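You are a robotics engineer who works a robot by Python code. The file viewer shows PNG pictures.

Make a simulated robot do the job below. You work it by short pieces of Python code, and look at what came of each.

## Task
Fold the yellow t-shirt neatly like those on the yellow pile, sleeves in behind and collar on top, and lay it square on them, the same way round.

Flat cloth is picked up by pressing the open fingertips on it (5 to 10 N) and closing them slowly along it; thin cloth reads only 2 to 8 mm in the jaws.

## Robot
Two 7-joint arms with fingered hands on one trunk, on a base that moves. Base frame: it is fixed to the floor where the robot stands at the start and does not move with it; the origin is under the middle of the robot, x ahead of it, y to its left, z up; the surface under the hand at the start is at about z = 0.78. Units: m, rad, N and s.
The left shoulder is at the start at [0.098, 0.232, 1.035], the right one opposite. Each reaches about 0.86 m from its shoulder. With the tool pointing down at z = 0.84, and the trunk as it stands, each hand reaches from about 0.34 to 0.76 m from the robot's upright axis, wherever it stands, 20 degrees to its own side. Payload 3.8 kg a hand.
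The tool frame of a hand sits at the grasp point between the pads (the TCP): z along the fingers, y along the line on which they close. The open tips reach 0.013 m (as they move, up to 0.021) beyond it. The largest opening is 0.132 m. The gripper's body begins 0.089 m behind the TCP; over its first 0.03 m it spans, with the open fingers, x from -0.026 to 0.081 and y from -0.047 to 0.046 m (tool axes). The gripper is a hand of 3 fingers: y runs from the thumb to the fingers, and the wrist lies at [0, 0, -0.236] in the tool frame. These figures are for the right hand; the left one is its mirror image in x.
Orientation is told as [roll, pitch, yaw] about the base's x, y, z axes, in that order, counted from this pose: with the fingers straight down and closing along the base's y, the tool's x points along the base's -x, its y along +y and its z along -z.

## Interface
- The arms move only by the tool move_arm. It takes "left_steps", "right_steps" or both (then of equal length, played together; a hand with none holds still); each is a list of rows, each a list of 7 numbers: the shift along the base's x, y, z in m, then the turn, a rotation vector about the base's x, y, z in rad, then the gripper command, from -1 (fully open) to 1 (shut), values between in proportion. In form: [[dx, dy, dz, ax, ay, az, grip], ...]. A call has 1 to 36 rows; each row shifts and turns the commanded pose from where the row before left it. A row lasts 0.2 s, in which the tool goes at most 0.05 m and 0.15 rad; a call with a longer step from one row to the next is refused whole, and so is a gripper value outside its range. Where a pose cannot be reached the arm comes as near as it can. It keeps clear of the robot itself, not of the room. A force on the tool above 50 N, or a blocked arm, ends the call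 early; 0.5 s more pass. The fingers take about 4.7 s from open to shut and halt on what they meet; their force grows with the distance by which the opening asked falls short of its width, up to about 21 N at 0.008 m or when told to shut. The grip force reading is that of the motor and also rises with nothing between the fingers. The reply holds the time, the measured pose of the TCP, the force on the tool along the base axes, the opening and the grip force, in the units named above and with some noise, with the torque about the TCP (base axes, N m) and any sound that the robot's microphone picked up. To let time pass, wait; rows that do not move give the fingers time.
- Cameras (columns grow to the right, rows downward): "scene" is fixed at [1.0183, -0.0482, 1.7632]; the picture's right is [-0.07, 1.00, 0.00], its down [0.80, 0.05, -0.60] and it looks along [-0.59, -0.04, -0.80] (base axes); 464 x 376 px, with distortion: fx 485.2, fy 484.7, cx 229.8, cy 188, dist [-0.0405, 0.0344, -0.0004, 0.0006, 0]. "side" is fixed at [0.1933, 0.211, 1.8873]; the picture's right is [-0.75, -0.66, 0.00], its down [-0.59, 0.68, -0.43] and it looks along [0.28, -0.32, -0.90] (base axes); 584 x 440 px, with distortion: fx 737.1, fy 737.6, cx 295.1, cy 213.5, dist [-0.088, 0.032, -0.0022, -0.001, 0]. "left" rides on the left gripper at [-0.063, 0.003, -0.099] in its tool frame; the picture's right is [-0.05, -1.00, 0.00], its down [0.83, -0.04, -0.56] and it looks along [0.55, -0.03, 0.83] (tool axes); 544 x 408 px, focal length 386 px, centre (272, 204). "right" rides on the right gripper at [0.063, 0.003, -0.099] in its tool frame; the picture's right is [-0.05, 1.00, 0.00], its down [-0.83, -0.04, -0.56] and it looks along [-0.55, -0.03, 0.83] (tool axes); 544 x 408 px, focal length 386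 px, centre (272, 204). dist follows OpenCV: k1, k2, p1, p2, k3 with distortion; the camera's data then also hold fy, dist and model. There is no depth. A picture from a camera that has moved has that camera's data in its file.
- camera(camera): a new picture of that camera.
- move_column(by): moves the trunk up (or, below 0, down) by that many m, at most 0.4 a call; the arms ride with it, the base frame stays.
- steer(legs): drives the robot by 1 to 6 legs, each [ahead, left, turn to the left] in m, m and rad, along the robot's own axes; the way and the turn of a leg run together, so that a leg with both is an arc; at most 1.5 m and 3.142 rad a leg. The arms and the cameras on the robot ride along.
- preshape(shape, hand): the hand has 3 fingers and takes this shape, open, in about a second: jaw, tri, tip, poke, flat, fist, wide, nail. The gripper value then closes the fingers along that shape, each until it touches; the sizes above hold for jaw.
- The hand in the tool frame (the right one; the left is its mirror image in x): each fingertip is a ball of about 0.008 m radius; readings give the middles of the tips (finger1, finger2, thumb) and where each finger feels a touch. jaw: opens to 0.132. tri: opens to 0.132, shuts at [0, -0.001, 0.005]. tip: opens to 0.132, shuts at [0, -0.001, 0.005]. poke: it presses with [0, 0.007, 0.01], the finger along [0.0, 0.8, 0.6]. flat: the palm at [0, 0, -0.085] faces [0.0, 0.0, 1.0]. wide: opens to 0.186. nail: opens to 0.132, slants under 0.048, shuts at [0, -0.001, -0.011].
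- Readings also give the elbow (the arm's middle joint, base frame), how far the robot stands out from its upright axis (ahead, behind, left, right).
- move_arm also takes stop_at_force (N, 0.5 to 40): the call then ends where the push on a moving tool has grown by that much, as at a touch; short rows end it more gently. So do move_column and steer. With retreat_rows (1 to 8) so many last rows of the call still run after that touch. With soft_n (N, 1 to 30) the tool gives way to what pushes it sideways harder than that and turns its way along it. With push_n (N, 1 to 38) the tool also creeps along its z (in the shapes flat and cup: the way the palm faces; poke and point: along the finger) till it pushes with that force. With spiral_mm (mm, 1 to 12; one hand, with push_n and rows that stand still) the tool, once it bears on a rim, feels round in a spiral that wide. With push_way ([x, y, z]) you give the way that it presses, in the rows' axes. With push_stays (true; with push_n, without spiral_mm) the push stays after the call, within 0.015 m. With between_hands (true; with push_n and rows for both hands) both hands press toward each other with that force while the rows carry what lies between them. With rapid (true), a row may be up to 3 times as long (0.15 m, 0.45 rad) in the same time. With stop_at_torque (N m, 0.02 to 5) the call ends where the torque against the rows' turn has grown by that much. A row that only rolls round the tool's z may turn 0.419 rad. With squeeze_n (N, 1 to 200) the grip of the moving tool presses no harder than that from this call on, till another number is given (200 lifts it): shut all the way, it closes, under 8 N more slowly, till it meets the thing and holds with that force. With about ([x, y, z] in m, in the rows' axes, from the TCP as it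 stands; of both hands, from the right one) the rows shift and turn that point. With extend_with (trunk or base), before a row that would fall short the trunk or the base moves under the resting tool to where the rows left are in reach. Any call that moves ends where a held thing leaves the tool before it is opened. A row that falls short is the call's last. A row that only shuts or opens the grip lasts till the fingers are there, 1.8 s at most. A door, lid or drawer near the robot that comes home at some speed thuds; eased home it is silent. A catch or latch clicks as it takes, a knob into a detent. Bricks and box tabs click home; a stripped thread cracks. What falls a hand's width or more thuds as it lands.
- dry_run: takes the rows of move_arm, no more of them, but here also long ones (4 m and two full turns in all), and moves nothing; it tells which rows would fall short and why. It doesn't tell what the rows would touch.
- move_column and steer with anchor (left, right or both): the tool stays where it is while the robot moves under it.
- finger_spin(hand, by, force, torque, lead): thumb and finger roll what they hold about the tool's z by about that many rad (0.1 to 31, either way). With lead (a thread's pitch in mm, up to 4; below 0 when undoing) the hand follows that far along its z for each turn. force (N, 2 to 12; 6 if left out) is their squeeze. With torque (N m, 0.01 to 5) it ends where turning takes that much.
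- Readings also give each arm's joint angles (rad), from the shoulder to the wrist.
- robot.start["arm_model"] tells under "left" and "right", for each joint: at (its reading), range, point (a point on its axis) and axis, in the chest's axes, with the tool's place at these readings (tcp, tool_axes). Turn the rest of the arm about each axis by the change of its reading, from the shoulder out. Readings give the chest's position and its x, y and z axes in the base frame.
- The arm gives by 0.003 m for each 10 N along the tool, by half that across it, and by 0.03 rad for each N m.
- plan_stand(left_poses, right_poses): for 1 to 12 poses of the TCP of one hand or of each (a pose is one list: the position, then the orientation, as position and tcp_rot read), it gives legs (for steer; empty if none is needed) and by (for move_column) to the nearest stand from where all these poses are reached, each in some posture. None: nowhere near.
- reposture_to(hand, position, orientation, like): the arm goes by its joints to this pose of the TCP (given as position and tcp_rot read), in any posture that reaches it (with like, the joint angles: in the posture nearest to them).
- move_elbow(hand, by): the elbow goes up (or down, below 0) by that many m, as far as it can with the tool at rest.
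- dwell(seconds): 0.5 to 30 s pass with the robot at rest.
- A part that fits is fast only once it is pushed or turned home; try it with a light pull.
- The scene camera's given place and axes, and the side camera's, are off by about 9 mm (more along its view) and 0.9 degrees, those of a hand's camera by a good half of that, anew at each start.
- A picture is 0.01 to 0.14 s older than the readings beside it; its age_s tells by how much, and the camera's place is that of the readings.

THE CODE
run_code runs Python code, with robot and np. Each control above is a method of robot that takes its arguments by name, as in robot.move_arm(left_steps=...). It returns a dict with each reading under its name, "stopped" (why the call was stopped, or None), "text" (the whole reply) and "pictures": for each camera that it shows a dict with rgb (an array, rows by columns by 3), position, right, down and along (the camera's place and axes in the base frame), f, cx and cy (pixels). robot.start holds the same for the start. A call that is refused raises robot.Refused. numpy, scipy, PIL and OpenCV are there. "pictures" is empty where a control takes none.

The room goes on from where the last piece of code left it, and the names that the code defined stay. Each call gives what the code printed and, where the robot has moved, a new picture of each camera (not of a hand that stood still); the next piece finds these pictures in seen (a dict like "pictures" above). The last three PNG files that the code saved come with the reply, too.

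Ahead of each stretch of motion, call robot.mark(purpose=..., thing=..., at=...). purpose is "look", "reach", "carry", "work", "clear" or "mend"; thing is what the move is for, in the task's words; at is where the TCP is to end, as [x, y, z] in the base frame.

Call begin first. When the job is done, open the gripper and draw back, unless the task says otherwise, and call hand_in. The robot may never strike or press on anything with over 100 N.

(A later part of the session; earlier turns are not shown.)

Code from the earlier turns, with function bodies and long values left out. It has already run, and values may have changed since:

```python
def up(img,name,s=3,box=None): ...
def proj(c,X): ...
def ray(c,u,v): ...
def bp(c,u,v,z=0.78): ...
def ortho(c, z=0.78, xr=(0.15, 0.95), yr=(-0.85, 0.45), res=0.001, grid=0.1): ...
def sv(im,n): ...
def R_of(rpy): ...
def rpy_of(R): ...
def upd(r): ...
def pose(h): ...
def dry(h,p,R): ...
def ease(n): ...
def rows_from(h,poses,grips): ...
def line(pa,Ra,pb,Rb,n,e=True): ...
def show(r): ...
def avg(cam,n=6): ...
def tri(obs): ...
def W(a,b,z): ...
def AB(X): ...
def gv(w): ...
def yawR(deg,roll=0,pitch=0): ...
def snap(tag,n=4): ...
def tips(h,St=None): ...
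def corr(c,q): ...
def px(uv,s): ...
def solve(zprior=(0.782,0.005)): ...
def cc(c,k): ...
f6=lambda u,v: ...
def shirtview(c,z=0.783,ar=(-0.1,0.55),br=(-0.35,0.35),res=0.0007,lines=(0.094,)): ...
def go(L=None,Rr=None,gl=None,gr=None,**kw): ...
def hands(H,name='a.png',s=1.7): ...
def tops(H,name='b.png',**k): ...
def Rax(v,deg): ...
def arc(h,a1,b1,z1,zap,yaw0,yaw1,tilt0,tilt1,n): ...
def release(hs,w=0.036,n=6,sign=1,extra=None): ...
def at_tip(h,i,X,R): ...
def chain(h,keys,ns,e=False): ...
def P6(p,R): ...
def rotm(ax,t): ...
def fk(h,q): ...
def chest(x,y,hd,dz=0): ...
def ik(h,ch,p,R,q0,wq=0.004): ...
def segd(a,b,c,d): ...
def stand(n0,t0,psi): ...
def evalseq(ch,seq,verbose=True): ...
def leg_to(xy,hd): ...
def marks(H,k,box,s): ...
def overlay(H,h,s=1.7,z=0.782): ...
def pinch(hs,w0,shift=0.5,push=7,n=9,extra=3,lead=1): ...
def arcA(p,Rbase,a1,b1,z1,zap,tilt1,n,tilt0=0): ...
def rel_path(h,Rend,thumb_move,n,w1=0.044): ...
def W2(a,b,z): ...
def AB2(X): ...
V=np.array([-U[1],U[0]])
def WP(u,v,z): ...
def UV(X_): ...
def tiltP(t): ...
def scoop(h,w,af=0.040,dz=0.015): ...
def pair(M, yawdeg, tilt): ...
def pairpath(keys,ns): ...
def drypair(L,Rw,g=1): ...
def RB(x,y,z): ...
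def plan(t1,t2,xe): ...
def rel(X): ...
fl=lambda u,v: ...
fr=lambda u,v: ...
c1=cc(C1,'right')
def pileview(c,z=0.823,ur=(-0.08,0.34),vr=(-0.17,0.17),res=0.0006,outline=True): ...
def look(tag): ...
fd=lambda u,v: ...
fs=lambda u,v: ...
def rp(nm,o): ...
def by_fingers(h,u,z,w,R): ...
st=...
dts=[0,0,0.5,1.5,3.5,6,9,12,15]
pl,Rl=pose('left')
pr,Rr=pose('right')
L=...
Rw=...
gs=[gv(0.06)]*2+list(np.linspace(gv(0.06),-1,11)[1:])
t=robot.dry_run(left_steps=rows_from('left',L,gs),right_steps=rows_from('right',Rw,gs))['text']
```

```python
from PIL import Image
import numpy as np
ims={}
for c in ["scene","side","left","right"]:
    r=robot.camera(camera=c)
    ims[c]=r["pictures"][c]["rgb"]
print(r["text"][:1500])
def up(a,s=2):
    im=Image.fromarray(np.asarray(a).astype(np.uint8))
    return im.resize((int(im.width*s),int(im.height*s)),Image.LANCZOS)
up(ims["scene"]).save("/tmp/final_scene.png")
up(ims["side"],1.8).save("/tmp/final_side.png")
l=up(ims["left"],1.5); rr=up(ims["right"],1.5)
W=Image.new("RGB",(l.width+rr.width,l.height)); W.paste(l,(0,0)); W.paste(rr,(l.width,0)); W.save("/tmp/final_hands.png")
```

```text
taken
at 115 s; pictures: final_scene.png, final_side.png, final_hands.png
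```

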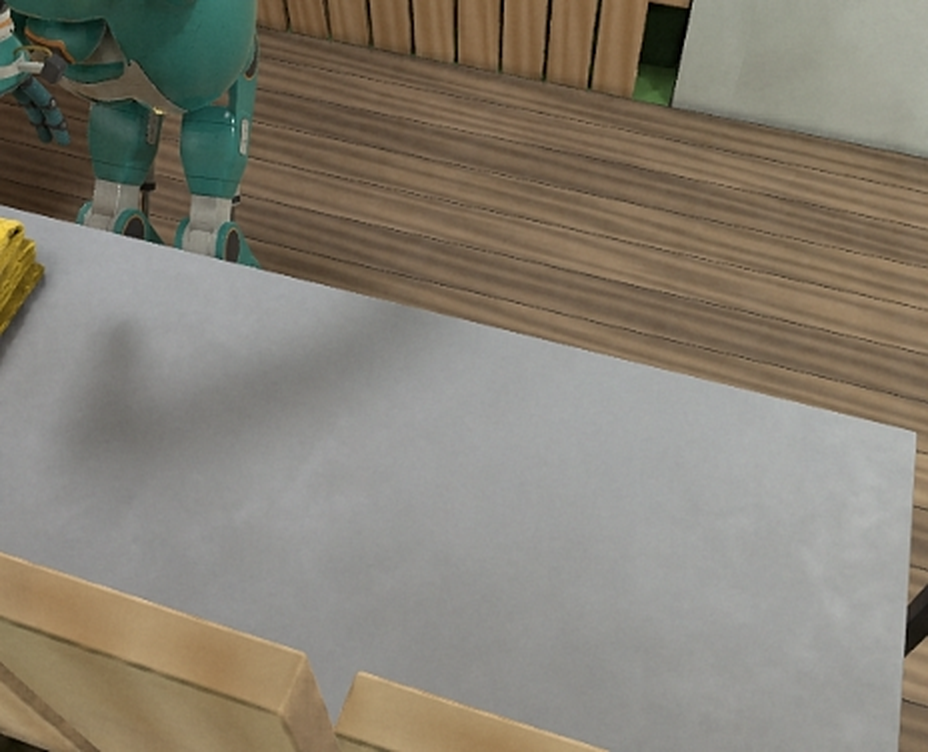

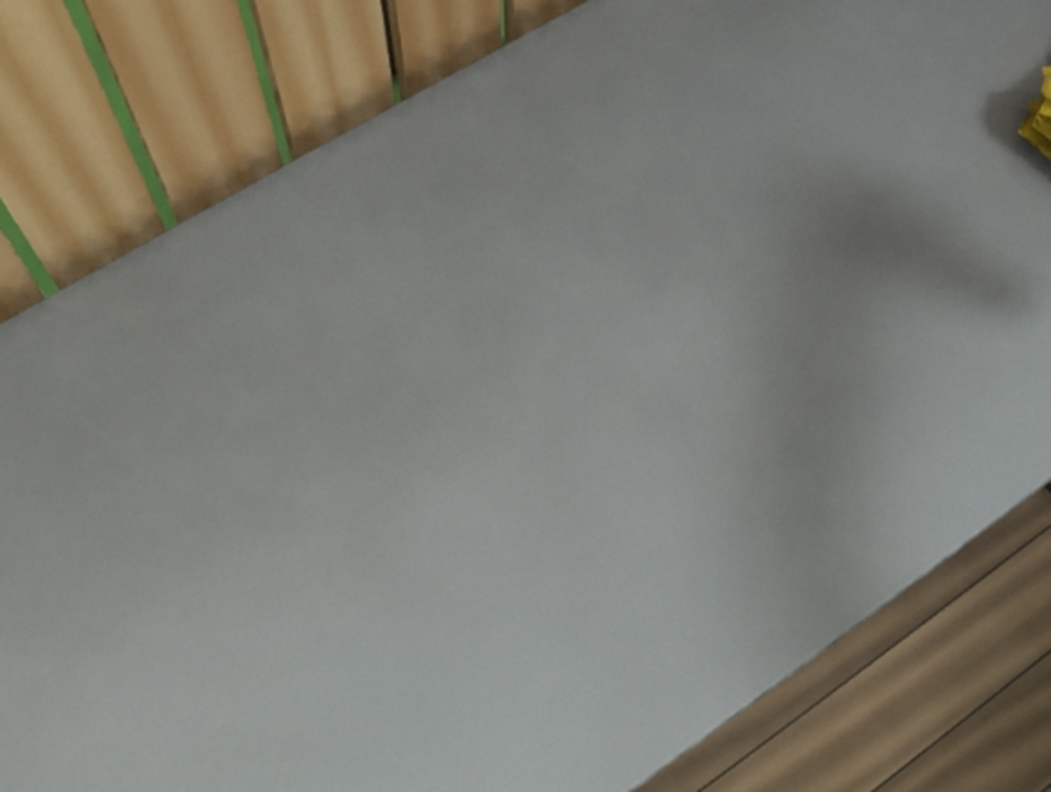

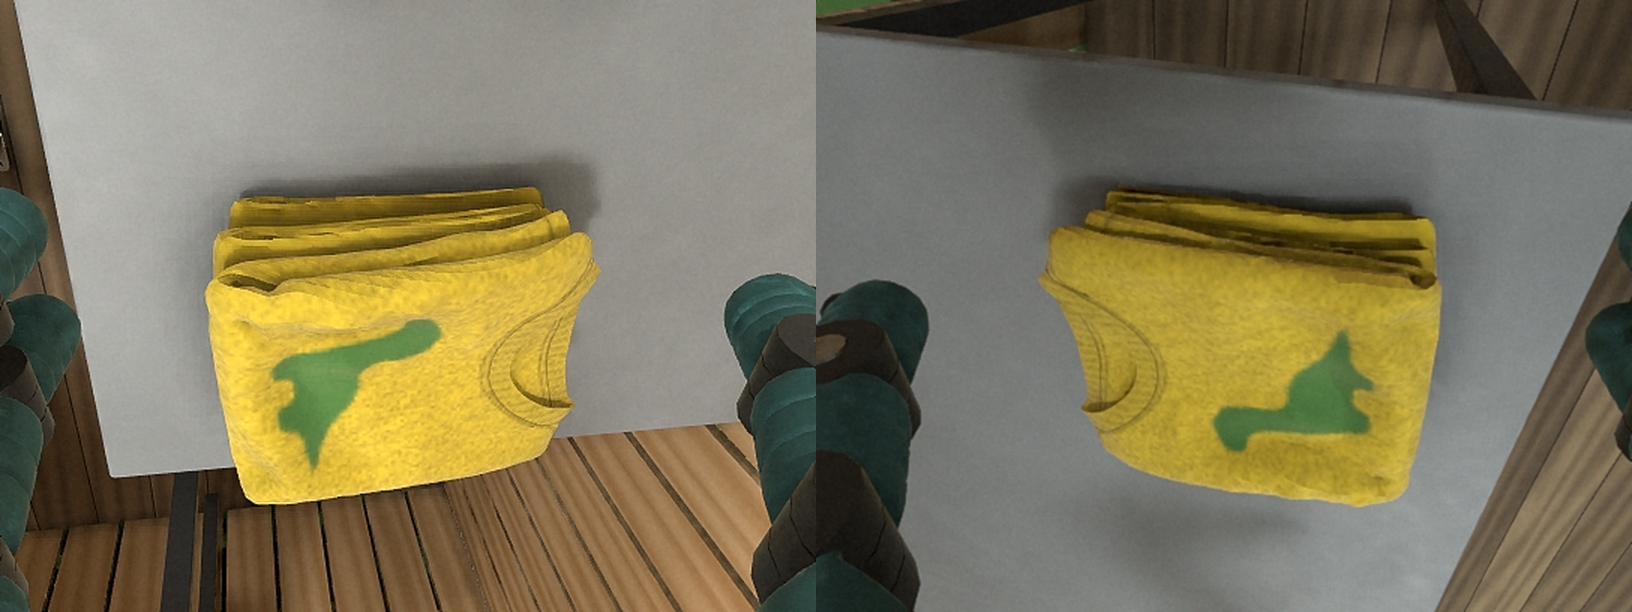

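Request:
hand_in()

```text
Handed in.
```

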